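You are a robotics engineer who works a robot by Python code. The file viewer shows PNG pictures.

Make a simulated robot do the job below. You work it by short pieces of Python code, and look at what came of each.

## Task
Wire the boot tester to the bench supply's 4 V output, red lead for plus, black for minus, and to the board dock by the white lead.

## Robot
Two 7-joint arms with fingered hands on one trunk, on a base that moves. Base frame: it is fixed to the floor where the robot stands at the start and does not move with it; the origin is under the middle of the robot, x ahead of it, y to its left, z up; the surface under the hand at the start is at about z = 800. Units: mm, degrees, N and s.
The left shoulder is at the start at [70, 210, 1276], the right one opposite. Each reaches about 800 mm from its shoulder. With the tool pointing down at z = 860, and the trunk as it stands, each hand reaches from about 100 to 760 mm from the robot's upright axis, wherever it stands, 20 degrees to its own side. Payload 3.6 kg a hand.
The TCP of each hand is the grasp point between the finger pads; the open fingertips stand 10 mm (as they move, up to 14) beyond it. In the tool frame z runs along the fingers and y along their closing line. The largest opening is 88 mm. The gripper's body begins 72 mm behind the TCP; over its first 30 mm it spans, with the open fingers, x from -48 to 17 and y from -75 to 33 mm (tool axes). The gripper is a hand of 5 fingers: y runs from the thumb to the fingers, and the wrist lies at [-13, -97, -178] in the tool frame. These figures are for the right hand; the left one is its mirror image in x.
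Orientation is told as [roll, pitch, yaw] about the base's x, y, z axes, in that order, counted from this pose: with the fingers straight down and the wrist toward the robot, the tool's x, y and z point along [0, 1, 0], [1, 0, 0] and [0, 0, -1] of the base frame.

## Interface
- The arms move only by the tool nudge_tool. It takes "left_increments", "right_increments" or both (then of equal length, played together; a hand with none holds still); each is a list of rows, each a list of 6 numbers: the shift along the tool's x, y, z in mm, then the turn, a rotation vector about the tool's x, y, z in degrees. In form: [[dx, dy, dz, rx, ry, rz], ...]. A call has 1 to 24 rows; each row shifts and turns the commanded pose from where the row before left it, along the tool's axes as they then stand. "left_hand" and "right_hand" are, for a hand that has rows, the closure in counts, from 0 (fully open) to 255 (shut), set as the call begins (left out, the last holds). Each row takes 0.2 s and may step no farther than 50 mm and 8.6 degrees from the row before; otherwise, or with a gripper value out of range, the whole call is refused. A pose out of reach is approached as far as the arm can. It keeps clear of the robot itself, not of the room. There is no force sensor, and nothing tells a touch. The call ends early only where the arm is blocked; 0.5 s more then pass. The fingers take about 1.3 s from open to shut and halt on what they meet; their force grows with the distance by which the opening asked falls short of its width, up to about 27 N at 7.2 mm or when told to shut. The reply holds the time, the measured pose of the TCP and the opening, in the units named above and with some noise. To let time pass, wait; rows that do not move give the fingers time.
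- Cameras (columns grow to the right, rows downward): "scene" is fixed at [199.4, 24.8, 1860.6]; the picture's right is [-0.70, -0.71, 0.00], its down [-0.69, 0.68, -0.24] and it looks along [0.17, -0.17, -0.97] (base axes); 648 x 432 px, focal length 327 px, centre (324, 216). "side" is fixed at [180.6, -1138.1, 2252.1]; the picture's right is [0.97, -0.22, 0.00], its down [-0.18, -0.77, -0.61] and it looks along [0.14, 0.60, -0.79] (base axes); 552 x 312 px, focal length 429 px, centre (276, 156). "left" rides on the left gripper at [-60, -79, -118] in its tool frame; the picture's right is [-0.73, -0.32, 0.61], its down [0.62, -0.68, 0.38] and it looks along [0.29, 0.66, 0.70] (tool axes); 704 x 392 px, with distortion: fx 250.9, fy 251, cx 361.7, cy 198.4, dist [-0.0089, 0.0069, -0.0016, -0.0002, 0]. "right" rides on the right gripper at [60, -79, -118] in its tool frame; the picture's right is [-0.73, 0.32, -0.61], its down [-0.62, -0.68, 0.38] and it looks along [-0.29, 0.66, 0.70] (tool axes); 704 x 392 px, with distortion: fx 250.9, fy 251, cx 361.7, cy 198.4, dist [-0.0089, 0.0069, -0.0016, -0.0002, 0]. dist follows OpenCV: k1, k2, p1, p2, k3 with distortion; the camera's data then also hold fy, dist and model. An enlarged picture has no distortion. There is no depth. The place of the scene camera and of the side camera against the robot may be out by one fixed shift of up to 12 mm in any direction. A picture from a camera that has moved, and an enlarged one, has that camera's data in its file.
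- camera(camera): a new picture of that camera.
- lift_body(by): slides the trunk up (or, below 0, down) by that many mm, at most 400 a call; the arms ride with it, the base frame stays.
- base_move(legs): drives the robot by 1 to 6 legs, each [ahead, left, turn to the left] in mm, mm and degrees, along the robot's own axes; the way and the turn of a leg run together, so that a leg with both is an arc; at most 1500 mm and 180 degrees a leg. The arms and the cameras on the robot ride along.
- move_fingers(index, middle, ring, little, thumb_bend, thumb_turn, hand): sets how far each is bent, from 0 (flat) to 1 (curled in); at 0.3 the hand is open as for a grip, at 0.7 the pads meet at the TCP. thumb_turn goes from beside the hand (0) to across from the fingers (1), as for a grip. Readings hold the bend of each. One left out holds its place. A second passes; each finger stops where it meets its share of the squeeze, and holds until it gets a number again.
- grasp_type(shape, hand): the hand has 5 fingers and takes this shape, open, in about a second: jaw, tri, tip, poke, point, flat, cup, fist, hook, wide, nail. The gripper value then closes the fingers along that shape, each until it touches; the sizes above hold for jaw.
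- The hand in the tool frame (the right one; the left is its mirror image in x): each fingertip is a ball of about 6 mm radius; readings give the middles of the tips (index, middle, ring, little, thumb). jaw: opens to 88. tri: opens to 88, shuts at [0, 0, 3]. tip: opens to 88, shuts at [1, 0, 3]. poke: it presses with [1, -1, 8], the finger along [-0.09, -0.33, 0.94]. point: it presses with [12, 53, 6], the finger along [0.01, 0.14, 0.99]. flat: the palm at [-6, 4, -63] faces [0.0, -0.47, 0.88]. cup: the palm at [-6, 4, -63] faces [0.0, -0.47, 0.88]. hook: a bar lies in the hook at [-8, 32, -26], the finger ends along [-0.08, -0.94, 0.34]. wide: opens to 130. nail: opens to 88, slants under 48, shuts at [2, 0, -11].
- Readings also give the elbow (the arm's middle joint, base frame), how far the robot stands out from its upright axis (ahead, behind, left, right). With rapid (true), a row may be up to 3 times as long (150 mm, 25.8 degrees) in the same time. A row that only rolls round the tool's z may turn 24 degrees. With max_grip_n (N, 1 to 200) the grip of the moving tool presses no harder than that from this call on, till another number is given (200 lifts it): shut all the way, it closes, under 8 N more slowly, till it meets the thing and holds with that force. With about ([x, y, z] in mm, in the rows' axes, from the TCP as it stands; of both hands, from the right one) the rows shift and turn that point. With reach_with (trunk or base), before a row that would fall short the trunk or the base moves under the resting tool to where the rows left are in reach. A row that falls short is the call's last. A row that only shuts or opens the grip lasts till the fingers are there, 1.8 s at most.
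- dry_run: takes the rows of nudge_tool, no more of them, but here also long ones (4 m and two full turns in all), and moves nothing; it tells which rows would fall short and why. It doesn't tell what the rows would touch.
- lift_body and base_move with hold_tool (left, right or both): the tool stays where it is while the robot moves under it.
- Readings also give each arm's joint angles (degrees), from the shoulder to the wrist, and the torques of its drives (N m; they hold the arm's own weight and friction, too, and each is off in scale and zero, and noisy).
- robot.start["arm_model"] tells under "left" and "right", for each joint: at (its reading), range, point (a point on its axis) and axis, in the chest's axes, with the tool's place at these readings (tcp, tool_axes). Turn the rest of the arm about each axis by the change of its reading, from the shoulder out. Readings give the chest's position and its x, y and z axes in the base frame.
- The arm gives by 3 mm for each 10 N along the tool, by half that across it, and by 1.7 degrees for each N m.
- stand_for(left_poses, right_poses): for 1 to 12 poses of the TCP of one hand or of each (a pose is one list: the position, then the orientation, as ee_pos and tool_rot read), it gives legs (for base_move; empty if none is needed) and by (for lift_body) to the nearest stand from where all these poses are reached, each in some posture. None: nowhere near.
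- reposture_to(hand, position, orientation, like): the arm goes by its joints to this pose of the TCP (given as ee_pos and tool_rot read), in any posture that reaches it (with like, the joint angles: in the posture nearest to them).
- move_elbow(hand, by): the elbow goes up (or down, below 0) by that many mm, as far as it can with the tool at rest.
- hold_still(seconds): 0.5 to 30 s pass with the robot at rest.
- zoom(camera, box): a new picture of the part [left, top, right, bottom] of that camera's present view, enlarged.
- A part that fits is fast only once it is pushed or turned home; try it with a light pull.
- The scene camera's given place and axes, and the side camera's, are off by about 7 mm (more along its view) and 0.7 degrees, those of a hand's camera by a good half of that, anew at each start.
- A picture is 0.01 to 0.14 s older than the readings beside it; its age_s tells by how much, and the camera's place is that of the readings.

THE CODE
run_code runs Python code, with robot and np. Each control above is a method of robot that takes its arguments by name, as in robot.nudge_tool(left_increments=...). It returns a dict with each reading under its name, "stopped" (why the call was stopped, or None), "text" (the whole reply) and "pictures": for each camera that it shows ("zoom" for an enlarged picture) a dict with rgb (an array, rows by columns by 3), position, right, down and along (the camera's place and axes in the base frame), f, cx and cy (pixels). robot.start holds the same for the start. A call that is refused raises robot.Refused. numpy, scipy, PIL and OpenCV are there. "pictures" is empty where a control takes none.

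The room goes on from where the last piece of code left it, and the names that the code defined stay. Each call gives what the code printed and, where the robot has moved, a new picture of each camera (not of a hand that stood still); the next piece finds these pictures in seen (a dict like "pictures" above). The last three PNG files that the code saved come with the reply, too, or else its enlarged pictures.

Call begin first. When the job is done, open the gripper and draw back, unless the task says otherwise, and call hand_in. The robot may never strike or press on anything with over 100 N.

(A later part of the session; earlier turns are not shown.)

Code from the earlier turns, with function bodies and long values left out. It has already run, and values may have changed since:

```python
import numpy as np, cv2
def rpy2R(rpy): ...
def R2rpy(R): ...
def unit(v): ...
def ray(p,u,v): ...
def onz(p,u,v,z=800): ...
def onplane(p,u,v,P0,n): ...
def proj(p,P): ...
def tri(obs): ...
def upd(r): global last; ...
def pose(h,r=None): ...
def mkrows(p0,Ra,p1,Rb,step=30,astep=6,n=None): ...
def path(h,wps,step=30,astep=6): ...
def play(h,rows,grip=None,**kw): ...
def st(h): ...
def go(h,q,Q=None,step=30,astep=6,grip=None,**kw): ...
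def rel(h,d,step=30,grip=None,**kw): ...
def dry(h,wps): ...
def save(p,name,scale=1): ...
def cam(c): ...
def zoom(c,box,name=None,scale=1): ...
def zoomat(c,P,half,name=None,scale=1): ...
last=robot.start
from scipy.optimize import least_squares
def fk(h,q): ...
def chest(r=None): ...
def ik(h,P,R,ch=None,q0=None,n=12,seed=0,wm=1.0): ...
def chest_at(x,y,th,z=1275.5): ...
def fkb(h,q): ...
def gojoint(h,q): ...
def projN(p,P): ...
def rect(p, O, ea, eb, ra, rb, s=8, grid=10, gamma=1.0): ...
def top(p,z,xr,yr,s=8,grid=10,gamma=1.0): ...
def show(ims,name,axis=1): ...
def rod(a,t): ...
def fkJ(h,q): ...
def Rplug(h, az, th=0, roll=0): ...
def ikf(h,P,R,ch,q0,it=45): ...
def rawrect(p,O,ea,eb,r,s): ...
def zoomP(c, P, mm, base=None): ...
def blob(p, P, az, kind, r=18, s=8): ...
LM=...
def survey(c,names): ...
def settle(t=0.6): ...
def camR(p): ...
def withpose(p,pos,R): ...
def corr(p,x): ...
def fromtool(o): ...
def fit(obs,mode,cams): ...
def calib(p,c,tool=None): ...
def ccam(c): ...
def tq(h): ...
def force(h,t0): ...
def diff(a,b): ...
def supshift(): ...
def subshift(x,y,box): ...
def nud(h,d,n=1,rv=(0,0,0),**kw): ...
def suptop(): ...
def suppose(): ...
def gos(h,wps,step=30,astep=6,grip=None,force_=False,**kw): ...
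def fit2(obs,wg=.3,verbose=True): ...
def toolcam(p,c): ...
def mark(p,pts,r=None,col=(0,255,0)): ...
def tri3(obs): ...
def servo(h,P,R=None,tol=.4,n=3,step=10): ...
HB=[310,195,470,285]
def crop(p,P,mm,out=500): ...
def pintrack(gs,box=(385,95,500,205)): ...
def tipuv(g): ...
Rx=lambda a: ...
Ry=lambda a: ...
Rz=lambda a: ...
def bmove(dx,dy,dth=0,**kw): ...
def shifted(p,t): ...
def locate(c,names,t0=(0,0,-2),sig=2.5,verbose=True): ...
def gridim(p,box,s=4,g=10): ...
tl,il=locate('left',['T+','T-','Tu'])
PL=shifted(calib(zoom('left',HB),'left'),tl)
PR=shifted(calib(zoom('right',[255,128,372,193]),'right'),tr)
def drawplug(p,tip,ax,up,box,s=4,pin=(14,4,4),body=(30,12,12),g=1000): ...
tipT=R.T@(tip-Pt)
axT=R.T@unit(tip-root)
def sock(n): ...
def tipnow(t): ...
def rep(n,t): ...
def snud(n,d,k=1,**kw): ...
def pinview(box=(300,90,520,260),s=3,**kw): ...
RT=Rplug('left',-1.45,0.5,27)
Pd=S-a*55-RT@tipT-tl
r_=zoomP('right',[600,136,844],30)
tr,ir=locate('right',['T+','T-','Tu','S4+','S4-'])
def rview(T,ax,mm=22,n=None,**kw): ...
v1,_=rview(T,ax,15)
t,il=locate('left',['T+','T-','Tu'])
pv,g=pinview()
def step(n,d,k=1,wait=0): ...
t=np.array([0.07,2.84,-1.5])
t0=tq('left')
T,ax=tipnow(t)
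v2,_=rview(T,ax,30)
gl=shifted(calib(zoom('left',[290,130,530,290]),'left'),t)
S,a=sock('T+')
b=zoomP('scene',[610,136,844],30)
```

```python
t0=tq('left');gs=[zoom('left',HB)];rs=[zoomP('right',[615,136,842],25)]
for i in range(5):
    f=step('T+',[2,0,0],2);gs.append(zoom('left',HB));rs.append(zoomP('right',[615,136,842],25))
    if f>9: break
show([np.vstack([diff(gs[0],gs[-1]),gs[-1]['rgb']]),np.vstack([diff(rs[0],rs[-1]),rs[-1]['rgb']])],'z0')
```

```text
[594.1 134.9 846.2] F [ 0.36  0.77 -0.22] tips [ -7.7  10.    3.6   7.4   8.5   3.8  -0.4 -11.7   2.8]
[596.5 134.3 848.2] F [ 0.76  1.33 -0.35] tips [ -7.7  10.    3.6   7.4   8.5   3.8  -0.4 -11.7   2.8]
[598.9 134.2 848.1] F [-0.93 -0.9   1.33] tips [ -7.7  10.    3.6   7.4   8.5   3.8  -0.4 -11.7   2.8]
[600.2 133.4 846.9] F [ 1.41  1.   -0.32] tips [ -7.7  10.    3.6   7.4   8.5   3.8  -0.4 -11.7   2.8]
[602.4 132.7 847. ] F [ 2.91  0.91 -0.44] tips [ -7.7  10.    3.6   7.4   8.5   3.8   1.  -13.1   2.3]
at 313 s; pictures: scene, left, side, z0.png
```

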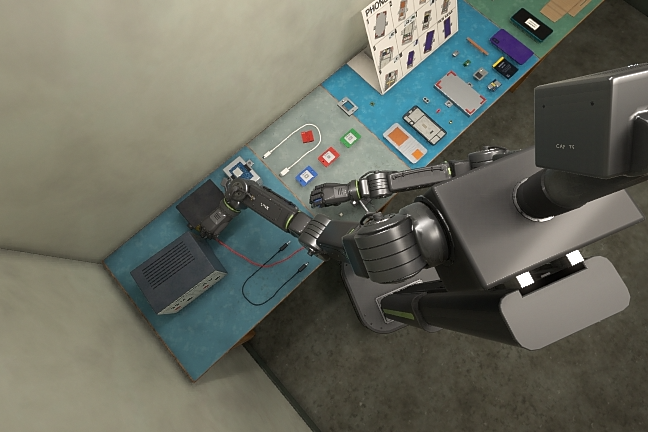

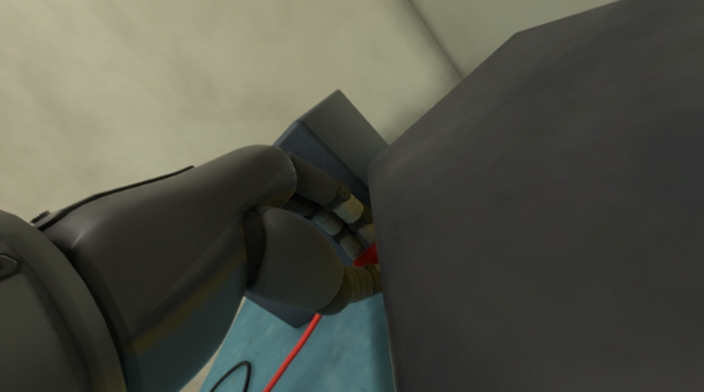

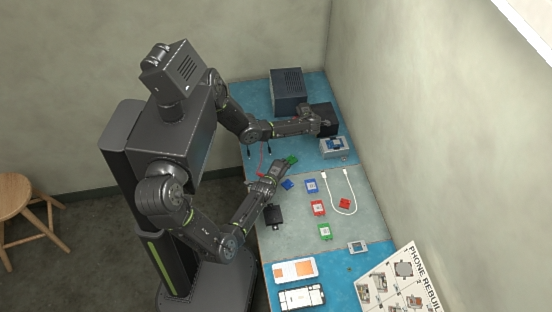

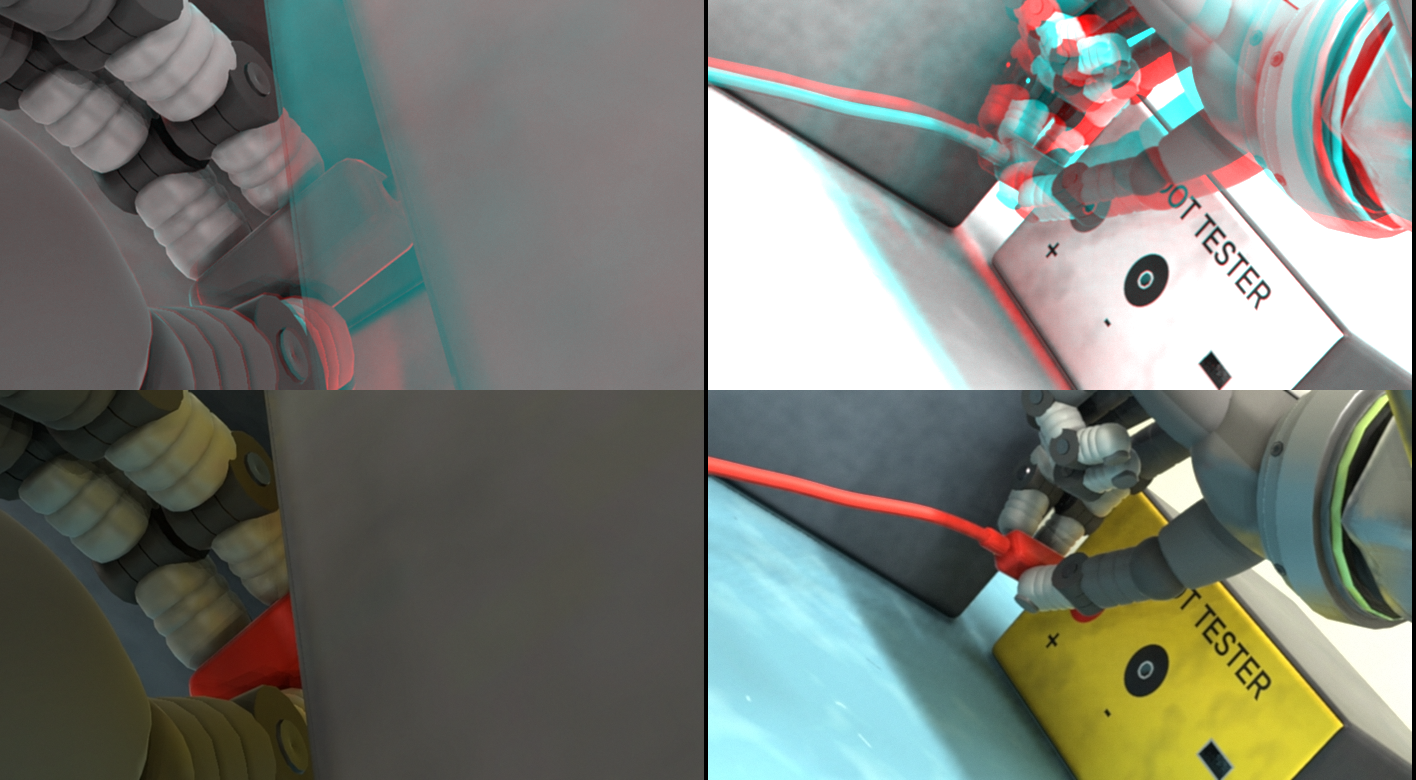

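```python
for i in range(7):
    f=step('T+',[2,0,0],2);gs.append(zoom('left',HB));rs.append(zoomP('right',[615,136,842],25))
    if f>16: break
rep('T+',t)
show([np.vstack([diff(gs[0],gs[-1]),gs[-1]['rgb']]),np.vstack([diff(rs[-2],rs[-1]),rs[-1]['rgb']])],'z0')
```

```text
[604.2 134.1 847. ] F [1.39 0.4  0.55] tips [ -7.8   8.9   2.4   6.8   8.2   2.5  -0.2 -11.8   3.1]
[606.7 133.9 846.7] F [ 2.41  1.39 -0.82] tips [ -7.8   8.9   2.4   6.8   8.2   2.5  -0.2 -11.8   3.1]
[609.1 133.5 846.4] F [ 2.19  1.13 -0.04] tips [ -7.8   8.9   2.4   6.8   8.2   2.5  -0.2 -11.8   3.1]
[610.9 133.5 847.2] F [ 2.23  1.29 -0.68] tips [ -7.8   8.9   2.4   6.8   8.2   2.5  -0.2 -11.8   3.1]
[613.2 133.4 846.9] F [ 2.26  1.14 -0.52] tips [ -7.8   8.9   2.4   6.8   8.2   2.5  -0.2 -11.8   3.1]
[613.9 133.5 847.6] F [ 2.38  1.18 -0.33] tips [ -7.8   8.9   2.4   6.8   8.2   2.5  -0.2 -11.8   3.1]
[617.1 132.6 847.4] F [ 3.17 -0.02  1.11] tips [ -7.    9.    2.9   6.8   8.2   2.5  -0.2 -11.8   3.1]
tip vs T+ : along 19.99 left -0.22 up 0.44 | axis yaw -1.3 pitch 1.3
at 318 s; pictures: scene, left, side, z0.png
```

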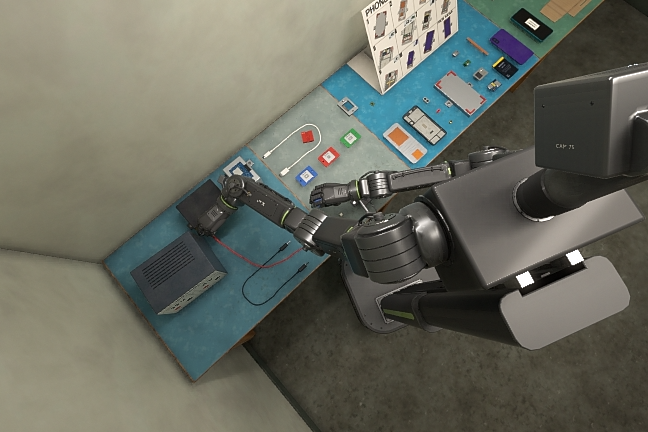

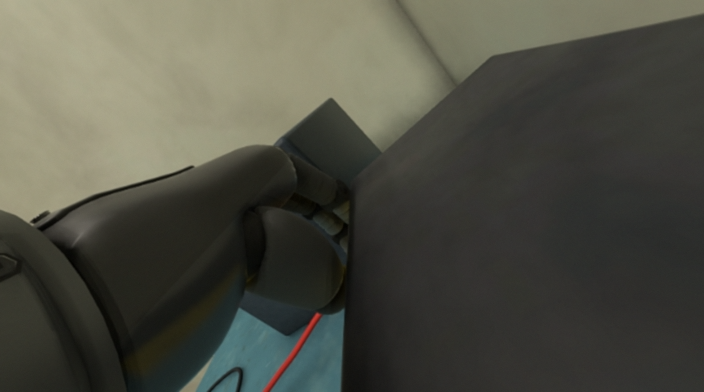

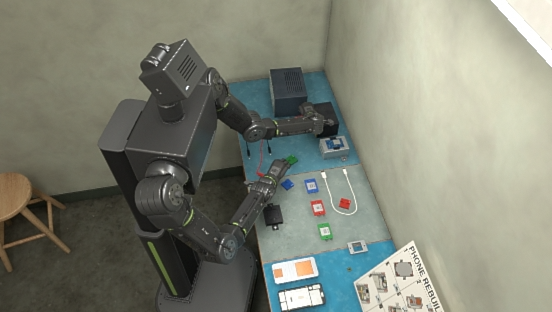

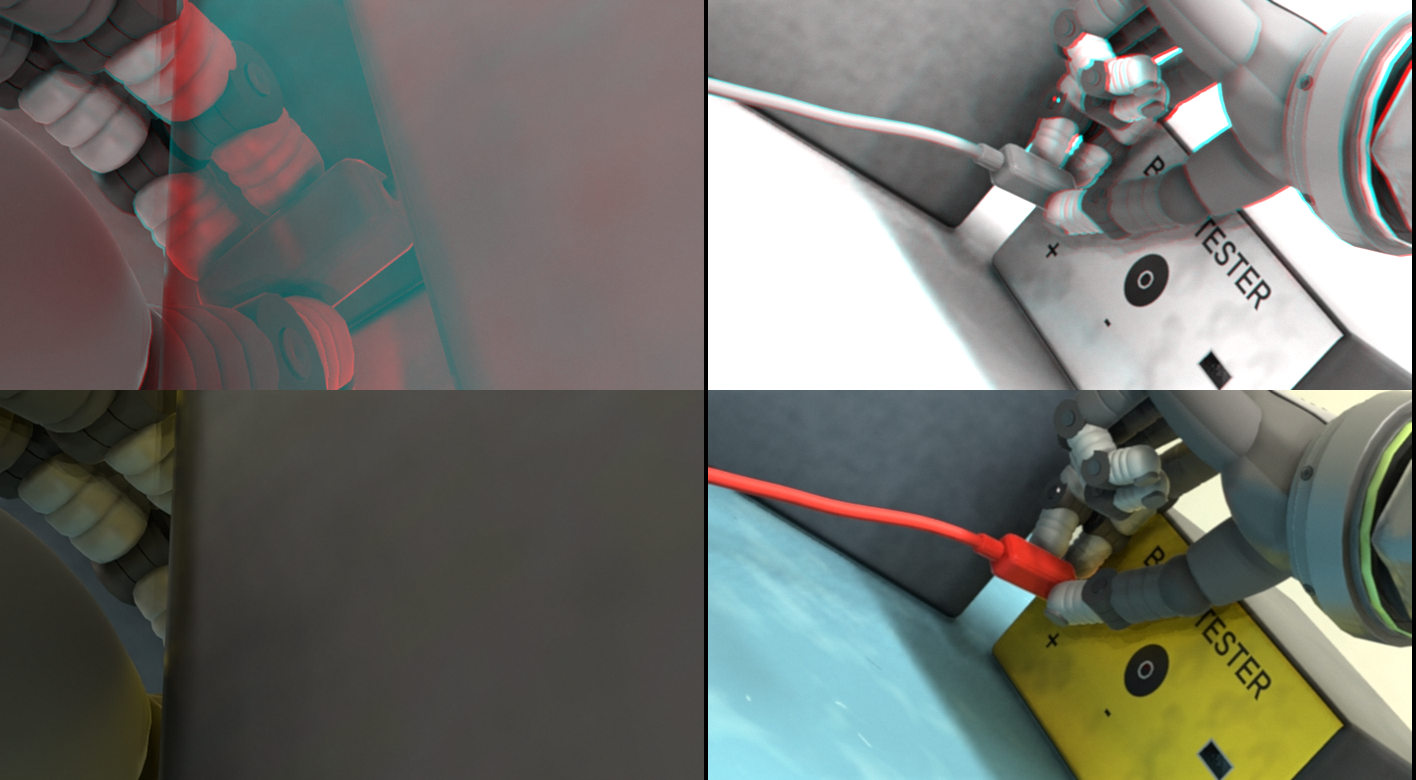

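```python
S,a=sock('T+');up=-pose('left')[1][:,2]
zs=[shifted(calib(z,'right'),tr) for z in rs]
box=(250,120,410,240)
ims=[drawplug(zs[i],S+a*d,a,up,box,3) for i,d in [(0,-4.4),(3,1.6),(5,5.6),(12,5.6),(12,2),(12,0)]]
show([np.hstack(ims[:3]),np.hstack(ims[3:])],'z0',0)
print([subshift(rs[i],rs[0],(270,125,305,160)).round(1).tolist() for i in range(len(rs))])
print(proj(zs[0],S-a*40)-proj(zs[0],S-a*41))
```

```text
[[0.0, 0.0, 1.0], [1.1, 2.1, 1.0], [7.2, 5.2, 1.0], [10.9, 7.3, 1.0], [16.2, 11.3, 1.0], [16.8, 13.7, 0.9], [16.8, 12.0, 0.8], [12.1, 13.4, 0.8], [10.1, 15.4, 0.8], [13.7, 13.6, 0.8], [11.6, 18.4, 0.7], [9.8, 18.9, 0.7], [9.9, 18.6, 0.7]]
[2.25 1.46]
at 318 s; pictures: z0.png
```

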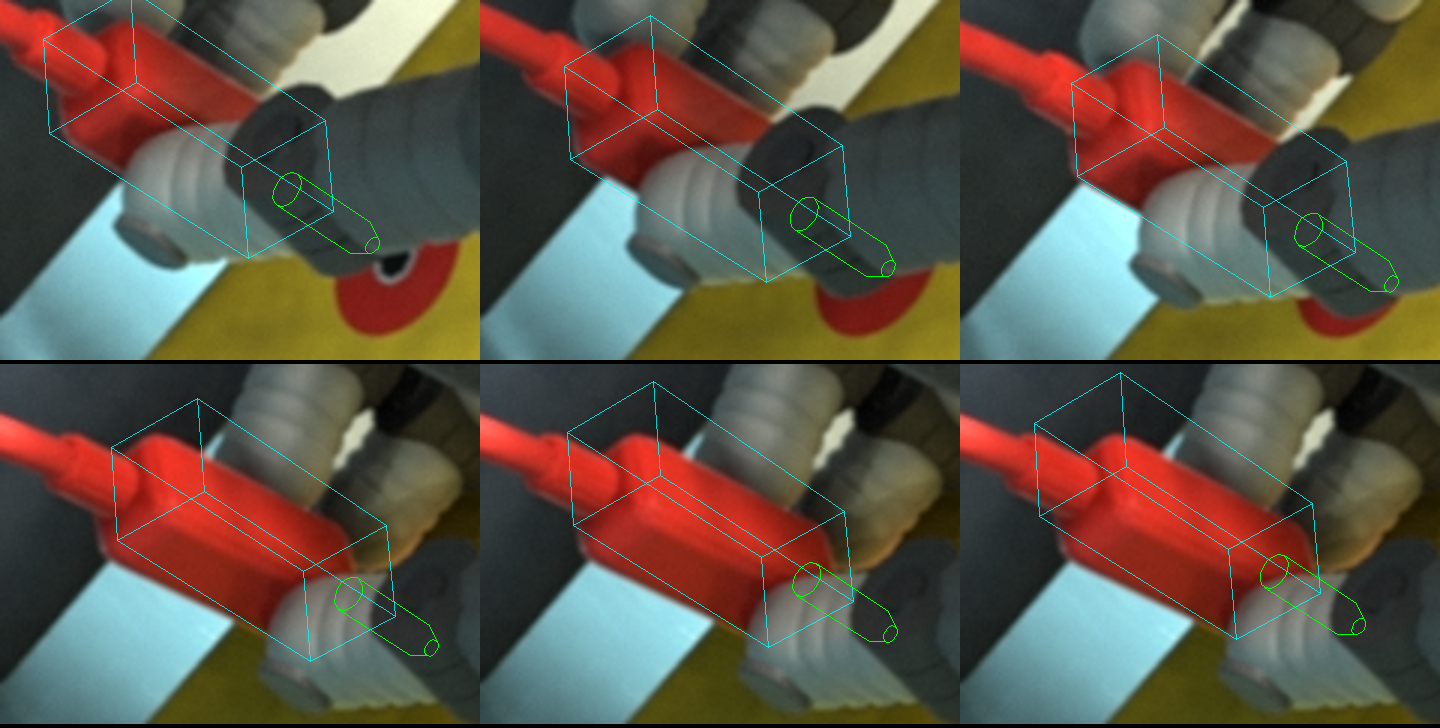

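```python
play('left',[[0]*6]*2,grip=242)
snud('T+',[-14,0,0],5);ra=zoomP('right',[600,136,842],25);print(last['left_fingertips'])
snud('T+',[-30,-8,0],5);g=zoom('left',HB)
gos('left',[([560,100,830],Rplug('left',-1.5,4,6))],step=10,astep=4)
g2=zoom('left',HB);rb=zoomP('right',[560,100,820],25)
show([np.vstack([ra['rgb'],rb['rgb']]),np.vstack([g['rgb'],g2['rgb']])],'z0')
```

```text
[[-7.0, 5.9, 3.2], [6.7, 7.0, 3.2], [21.5, -3.0, -54.9], [31.4, -5.0, -59.5], [0.4, -10.0, 1.6]]
left pos [558.8, 97.5, 829.6] rot [-4.2, -6.0, 88.7] gap 5.8 q [8.6, 3.5, 41.3, 79.2, -43.8, -71.3, 78.4] elb [256.2, -111.4, 1034.7] t 324.1
at 324 s; pictures: scene, left, side, z0.png
```

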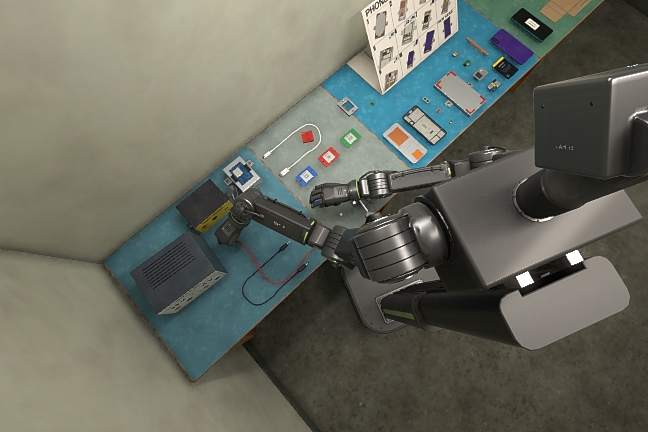

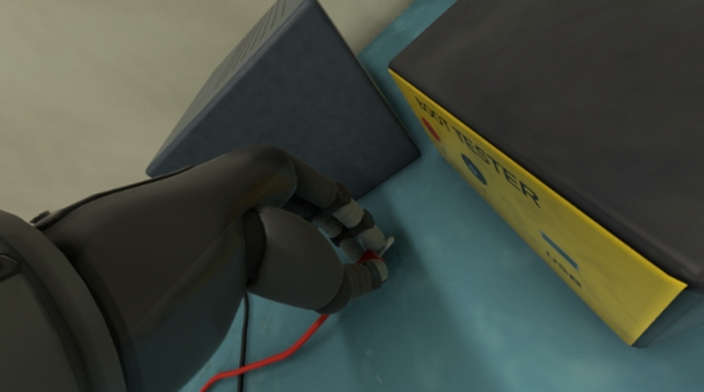

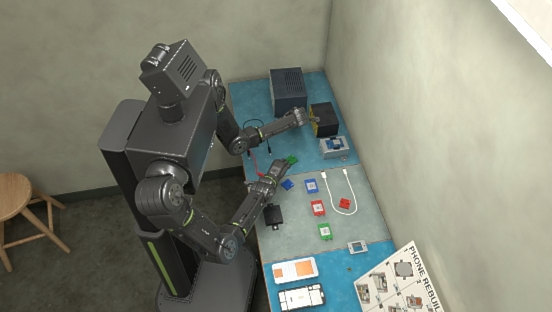

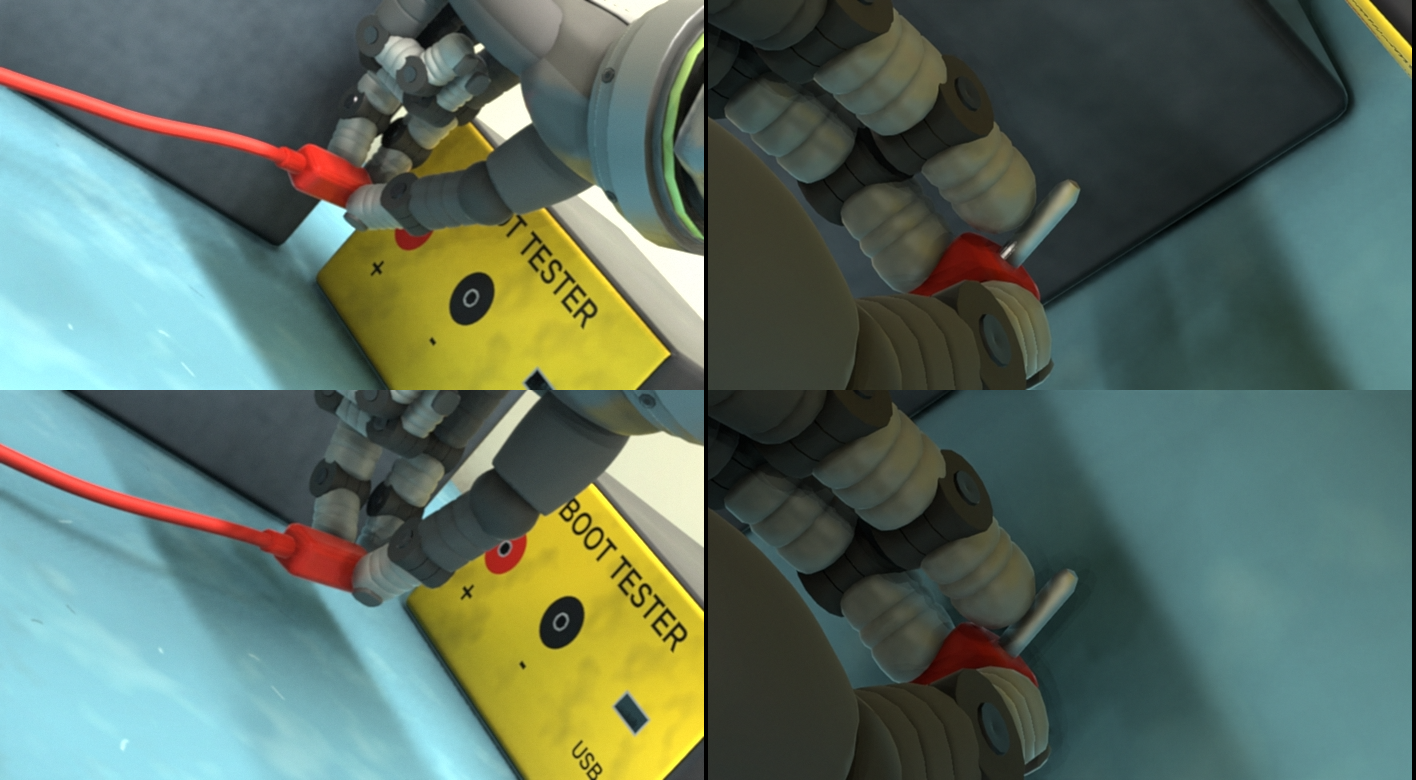

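```python
gos('left',[([560,100,814],Rplug('left',-8,2,2))],step=4,astep=2);settle(.5)
play('left',[[0]*6]*3,grip=175);settle()
gos('left',[([535,100,835],Rplug('left',-1.5,5,2))],step=10);settle()
t,il=locate('left',['T+','T-','Tu'])
z=shifted(calib(zoomP('left',[552,100,806],40),'left'),t)
show([z,top(z,806,[510,590],[70,130],8,5,.7)],'z0')
```

```text
left pos [561.9, 101.8, 814.6] rot [-1.9, -2.2, 81.8] gap 3.6 q [7.7, 5.7, 41.8, 76.9, -36.9, -68.2, 70.8] elb [254.0, -98.1, 1033.1] t 325.4
left pos [533.4, 99.8, 834.2] rot [-5.0, -1.7, 88.6] gap 27.8 q [4.7, 1.1, 44.6, 87.3, -37.2, -72.6, 72.7] elb [231.7, -114.6, 1029.8] t 329.6
left offset [-0.48  0.14 -2.12] used ['T+', 'T-', 'Tu'] res [ 0.09 -0.1  -0.   -0.05 -0.07  0.12] sd [0.11 0.11 0.21]
at 330 s; pictures: scene, left, side, z0.png
```

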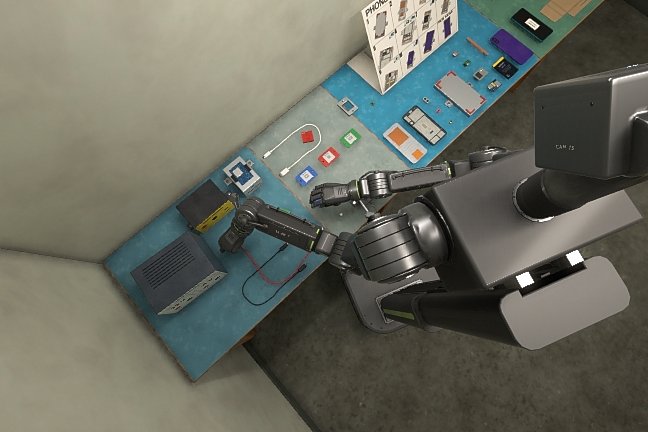

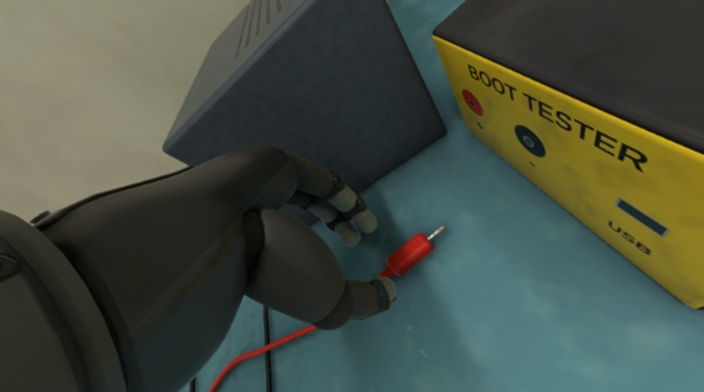

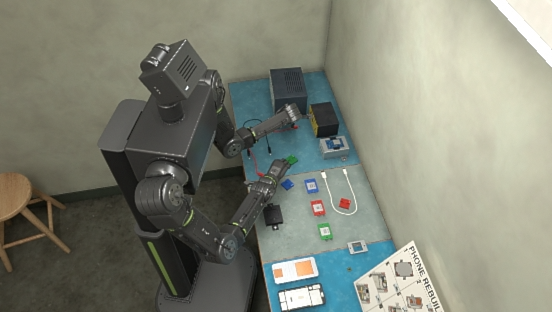

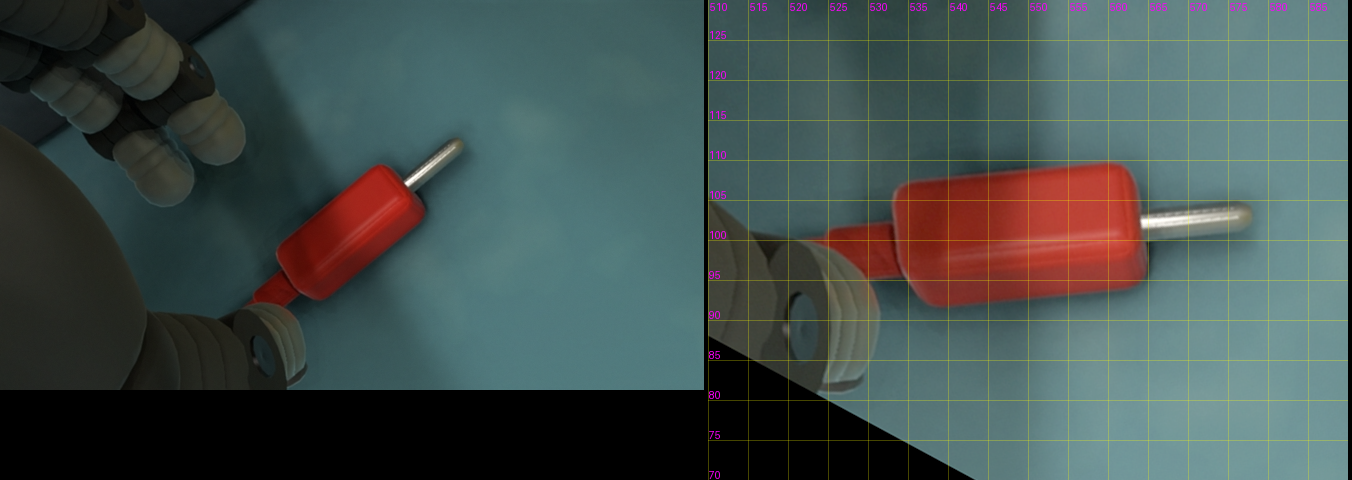

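```python
def descend(h='left',zmin=806,thr=-2.5):
    t0=tq(h)
    for i in range(12):
        nud(h,[0,0,-1.2 if last[h+'_ee_pos'][2]<814.5 else -2]);settle(.5);F=force(h,t0)
        if i==0: t0=tq(h);continue
        if F[2]<thr or last[h+'_ee_pos'][2]<zmin: break
    print('contact',last[h+'_ee_pos'],F)
def pregrasp(tip,az,L=44,back=11.5,th=4,roll=2,t=np.zeros(3),z=819):
    a=np.array([np.cos(np.radians(az)),np.sin(np.radians(az)),0]);P=np.array(tip,float)-a*(L-back)-t;P[2]=z
    R=Rplug('left',az,th,roll);gos('left',[(P+[0,0,8],R),(P,R)],step=8,astep=4);settle(.5);return P,R
def handtop(zp,s=6,half=32):
    # picture of the plug on the mat, rectified on its axis' height, in tool-aligned axes about the TCP
    P,R=pose('left');a=-R[:,0].copy();a[2]=0;a=unit(a);l=np.cross([0,0,1],a)
    z=calib(zoom('left',[290,180,470,320]),'left')
    return rect(z,[P[0],P[1],P[2]-zp],a,l,[-25,42],[-28,28],8,5,.7)
P,R=pregrasp([578,103.2,806],5.2,t=t)
descend();nud('left',[0,0,1.2]);settle(.5)
show(handtop(4.2),'z0')
```

```text
left pos [545.3, 99.5, 817.4] rot [-4.2, -2.0, 95.0] gap 27.8 q [9.8, 2.7, 45.0, 78.2, -42.5, -73.3, 80.5] elb [258.3, -114.3, 1035.7] t 331.4
contact [547.1, 100.0, 810.9] [ 1.44  1.38 -3.13]
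at 339 s; pictures: scene, left, side, z0.png
```

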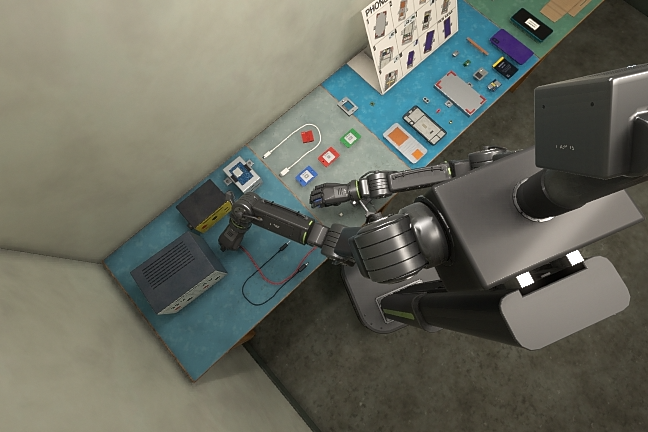

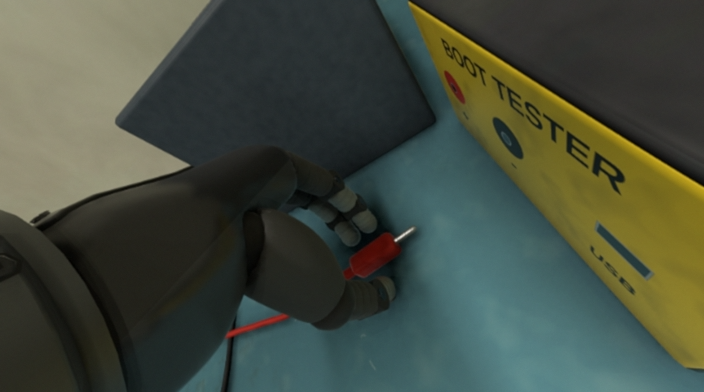

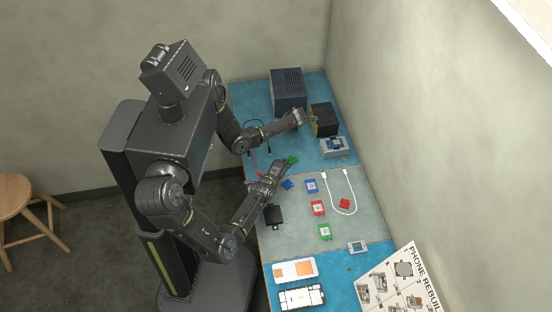

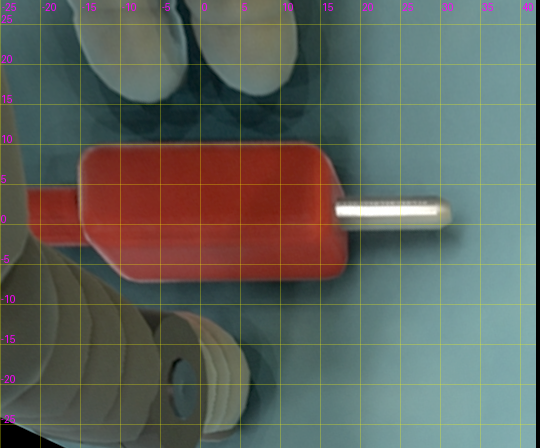

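```python
def tnud(da,dl,dz=0,k=1):
    P,R=pose('left');a=-R[:,0].copy();a[2]=0;a=unit(a);l=np.cross([0,0,1],a);return nud('left',a*da+l*dl+np.array([0,0,dz]),k)
tnud(-1.5,1.3)
play('left',[[0]*6]*3,grip=234);settle(.8);print(last['left_fingertips'],last['left_finger_gap'])
nud('left',[0,0,25],5)
gos('left',[([535,70,850],Rplug('left',-30,5,5))],step=12,astep=5);settle(1)
def pinpics(names=['T+','T-','Tu'],rn=['T+','T-','Tu','S4+','S4-'],guess=None,**kw):
    global tl,tr,PL,PR
    tl,il=locate('left',names);tr,ir=locate('right',rn)
    T,ax=tipnow(tl)
    PL=shifted(calib(zoom('left',HB),'left'),tl);PR=shifted(calib(zoomP('right',T-ax*15,25),'right'),tr);u,v=proj(PR,T-ax*15).astype(int)
    global BR;BR=(u-90,v-70,u+90,v+70)
    show([drawplug(PL,T,ax,-pose('left')[1][:,2],(320,80,520,240),4,g=20,**kw),drawplug(PR,T,ax,-pose('left')[1][:,2],BR,4,g=20,**kw)],'z0')
    print('model tip/root px L',proj(PL,T),proj(PL,T-14*ax),'R',proj(PR,T),proj(PR,T-14*ax))
pinpics()
```

```text
[[-7.6, 8.8, 3.6], [8.4, 10.6, 3.2], [20.3, -4.1, -54.3], [30.7, -3.4, -59.0], [-0.4, -10.3, 2.3]] 10.2
left pos [534.9, 70.0, 850.5] rot [-4.7, -5.0, 60.1] gap 8.0 q [-11.4, 6.6, 31.8, 99.3, -21.2, -64.8, 60.4] elb [167.0, -57.6, 1032.1] t 346.0
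left offset [-0.95  1.24 -1.98] used ['T+', 'T-', 'Tu'] res [ 0.01  0.01 -0.02  0.01  0.   -0.02] sd [0.25 0.28 0.32]
right offset [ 1.27  0.76 -1.49] used ['T+', 'T-', 'Tu', 'S4+', 'S4-'] res [ 0.06 -0.18  0.05 -0.07  0.18 -0.12 -0.14  0.07 -0.1   0.25] sd [0.15 0.22 0.08]
model tip/root px L [475.6  128.75] [390.47 192.97] R [400.41 218.36] [354.89 188.94]
at 347 s; pictures: scene, left, side, z0.png
```

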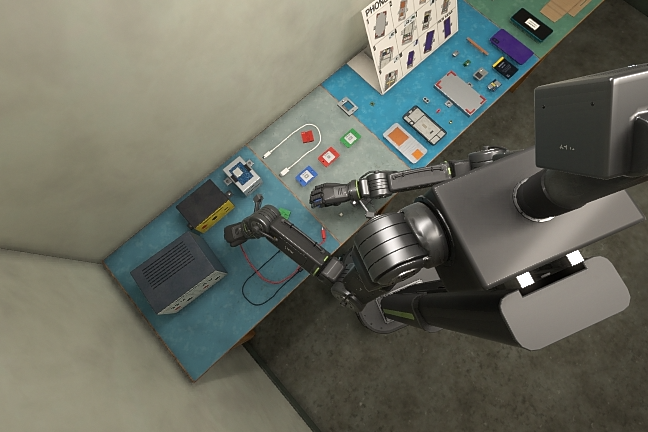

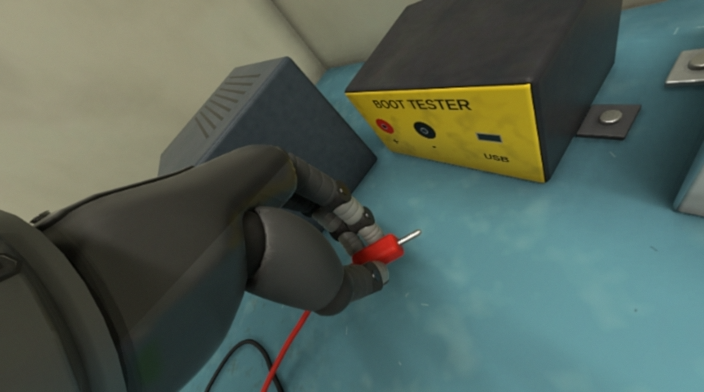

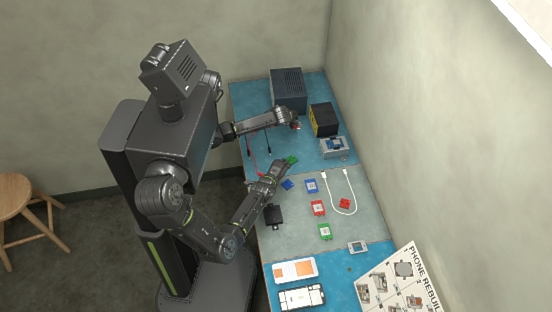

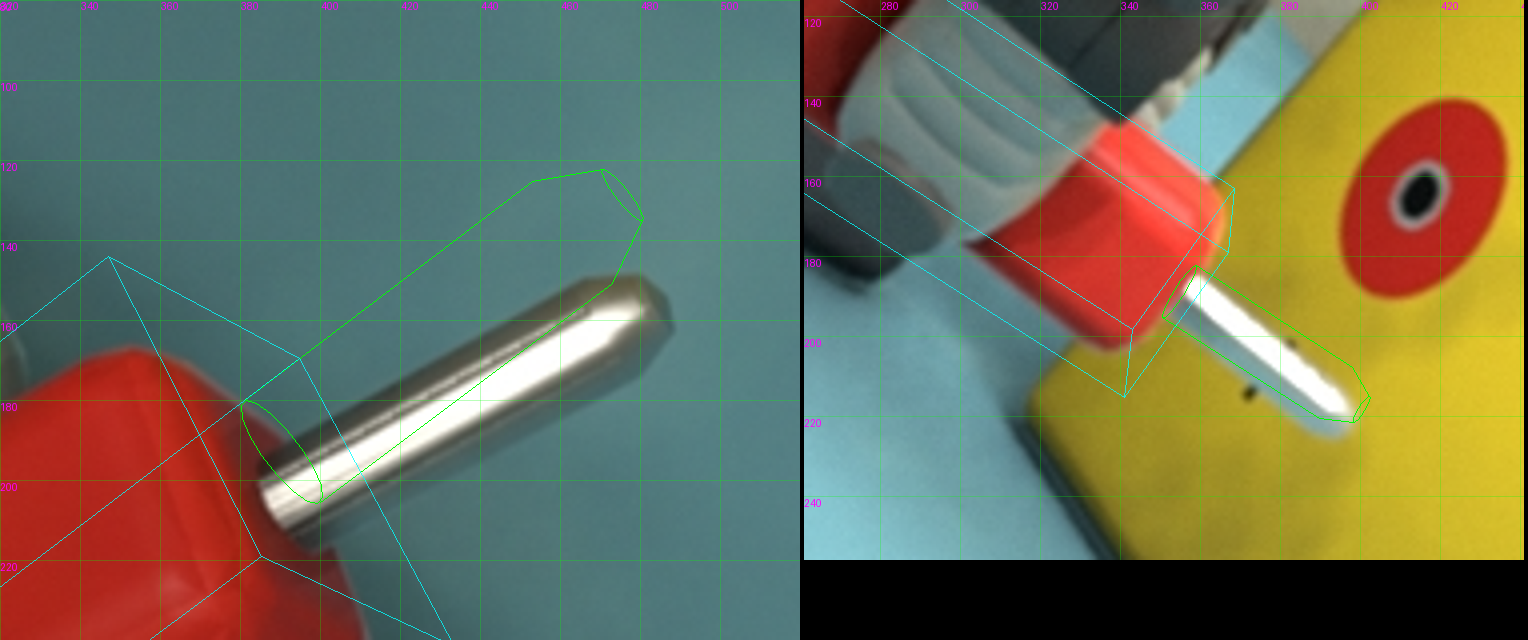

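```python
RT=Rplug('left',-1.45,3,27);S,a=sock('T+')
Pd=S-a*65-RT@tipT-np.array([0,1.5,-1.8])
gos('left',[(Pd+[-5,-30,0],Rplug('left',-8,3,20)),(Pd,RT)],step=10,astep=4)
play('left',[[0]*6]*3,grip=246);settle(2);print(last['left_fingertips'],last['left_finger_gap'])
pinpics();rep('T+',tl)
```

```text
left pos [532.3, 137.9, 846.3] rot [-3.2, -26.5, 88.5] gap 8.3 q [0.5, 7.1, 31.1, 77.5, -59.0, -73.4, 94.5] elb [223.0, -81.7, 1032.6] t 349.8
[[-7.8, 7.2, 3.9], [8.0, 9.6, 2.6], [21.2, -4.1, -54.7], [31.0, -3.9, -58.3], [0.0, -10.2, 1.8]] 6.6
left offset [-1.51  1.33 -2.68] used ['T+', 'T-'] res [ 0.    0.02 -0.   -0.01] sd [0.24 0.4  0.36]
right offset [ 1.22  0.77 -1.49] used ['T+', 'T-', 'Tu', 'S4+', 'S4-'] res [ 0.06 -0.19  0.05 -0.08  0.16 -0.09 -0.12  0.05 -0.11  0.26] sd [0.15 0.22 0.08]
model tip/root px L [475.6  128.75] [390.47 192.97] R [388.41 208.13] [350.3  186.62]
tip vs T+ : along -65.83 left 0.60 up -0.47 | axis yaw -2.1 pitch 3.9
at 353 s; pictures: scene, left, side, z0.png
```

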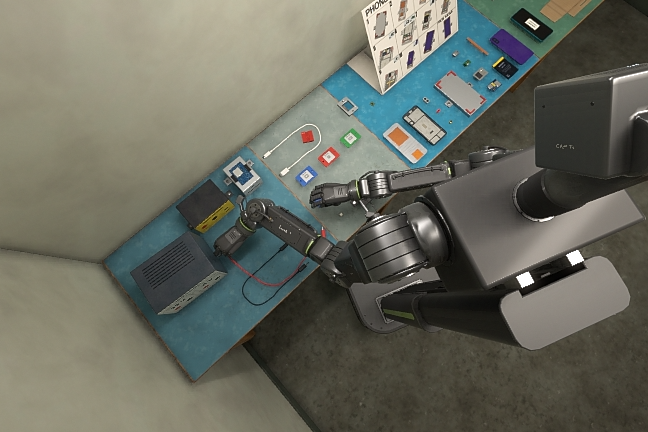

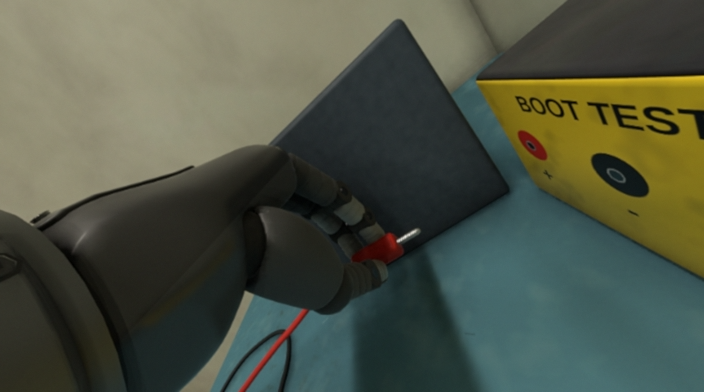

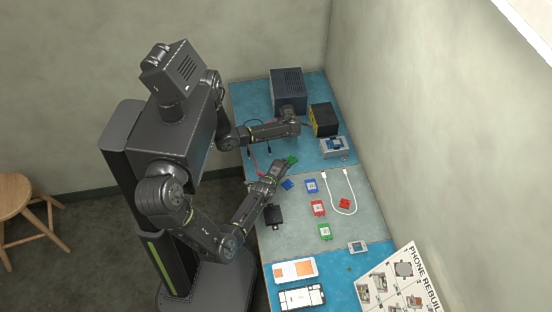

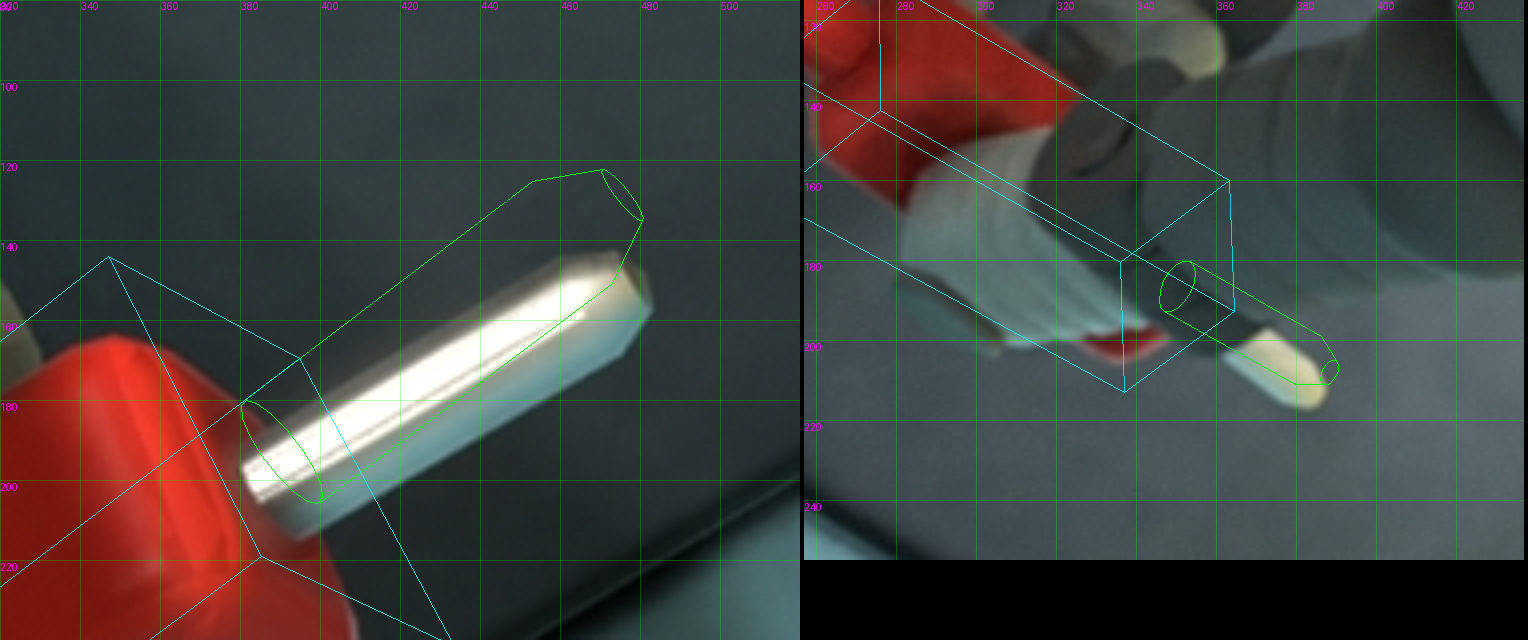

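```python
def fitpin(lt,lr,rt,rdir=None,rr=None,L=14,extra=[],**kw):
    global tipT,axT
    P,R=pose('left');Pt=P+tl
    def res(x):
        T=Pt+R@x[:3];ax=R@unit([-1,x[3],x[4]]);o=[]
        sc=lambda p,X:np.linalg.norm(X-p['position'])/p['f']
        o+=list((proj(PL,T)-lt)*sc(PL,T)/.15)+list((proj(PL,T-ax*L)-lr)*sc(PL,T)/.2)
        if rt is not None: o+=list((proj(PR,T)-rt)*sc(PR,T)/.25)
        if rr is not None: o+=list((proj(PR,T-ax*L)-rr)*sc(PR,T)/.3)
        if rdir is not None:
            d=proj(PR,T)-proj(PR,T-ax*L);o.append((np.degrees(np.arctan2(d[1],d[0]))-rdir)/2)
        for p,dist,uv in extra: o+=list((proj(p,T-ax*dist)-uv)*sc(p,T)/.4)
        return np.r_[o,x[3]/.2,x[4]/.2,(x[:3]-tipT)/5]
    s=least_squares(res,np.r_[tipT,0,0]);tipT=s.x[:3];axT=unit([-1,s.x[3],s.x[4]])
    print('tipT',tipT,'axT',100*axT,'res',s.fun[:-5])
    T,ax=tipnow(tl);u,v=proj(PR,T-ax*25).astype(int)
    show([drawplug(PL,T,ax,-R[:,2],(170,80,520,340),2,g=20,**kw),drawplug(PR,T,ax,-R[:,2],(u-100,v-70,u+100,v+70),4,g=20,**kw)],'z0')
fitpin((478.5,150),(388,202),(385,214),rdir=36);rep('T+',tl)
```

```text
tipT [-32.53  -2.91   3.99] axT [-99.12 -13.19  -1.03] res [ 0.46  0.07 -0.36  0.02 -0.02 -0.39 -0.52]
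tip vs T+ : along -66.94 left -1.46 up -1.96 | axis yaw -8.5 pitch -0.0
at 353 s; pictures: z0.png
```

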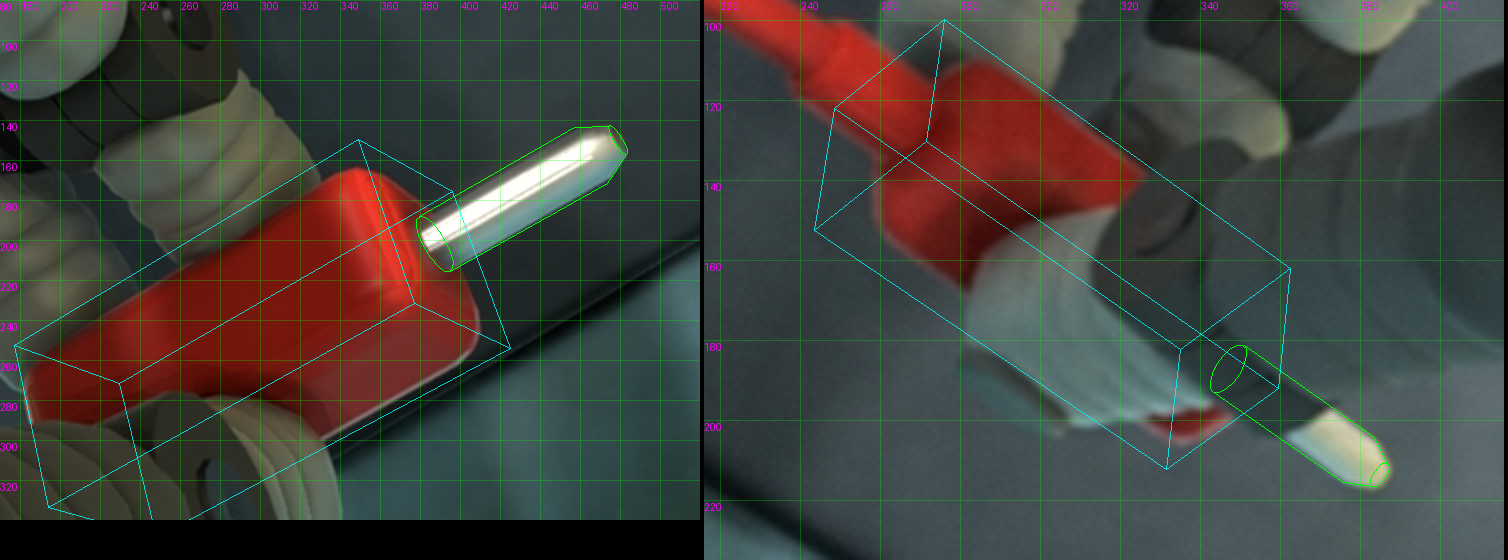

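```python
fitpin((478.5,150),(388,202),(385,214),rdir=36,extra=[(PR,44,(267,127))]);rep('T+',tl)
def turn(yaw=0,pitch=0,n='T+'):
    # turn about the pin tip; yaw to the left, pitch nose up
    S,a=sock(n);l=np.cross([0,0,1],a);P,R=pose('left');Q=Rz(yaw)@rod(l,np.radians(-pitch))@R
    return play('left',mkrows(P,R,P+R@tipT-Q@tipT,Q,10,2))
turn(5,0)
snud('T+',[6,1.4,1.9],2);settle(1)
pinpics();rep('T+',tl);print(last['left_fingertips']);st('left')
```

```text
tipT [-32.65  -2.83   4.07] axT [-99.48  -8.57   5.49] res [ 1.07 -0.66 -1.04  0.98  0.12 -0.29  0.15 -0.45 -0.34]
tip vs T+ : along -66.83 left -1.35 up -1.98 | axis yaw -4.5 pitch -2.2
left offset [-1.34  1.23 -2.01] used ['T+', 'T-'] res [ 0.  0. -0. -0.] sd [0.18 0.41 0.39]
right offset [ 1.2   0.76 -1.5 ] used ['T+', 'T-', 'Tu', 'S4+', 'S4-'] res [ 0.05 -0.21  0.05 -0.07  0.18 -0.09 -0.12  0.05 -0.11  0.27] sd [0.15 0.22 0.08]
model tip/root px L [479.74 149.23] [386.38 203.52] R [384.68 213.47] [351.25 189.29]
tip vs T+ : along -61.03 left 0.34 up 0.63 | axis yaw 0.4 pitch -2.4
[[-7.3, 9.0, 3.7], [7.3, 10.1, 2.6], [21.2, -4.1, -54.7], [31.0, -3.9, -58.3], [0.0, -10.2, 1.8]]
left pos [538.4, 136.5, 848.3] rot [-2.9, -26.9, 93.2] gap 6.4 q [5.2, 6.8, 32.9, 73.6, -62.2, -76.4, 95.8] elb [245.6, -88.6, 1033.1] t 356.5
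at 357 s; pictures: scene, left, side, z0.png
```

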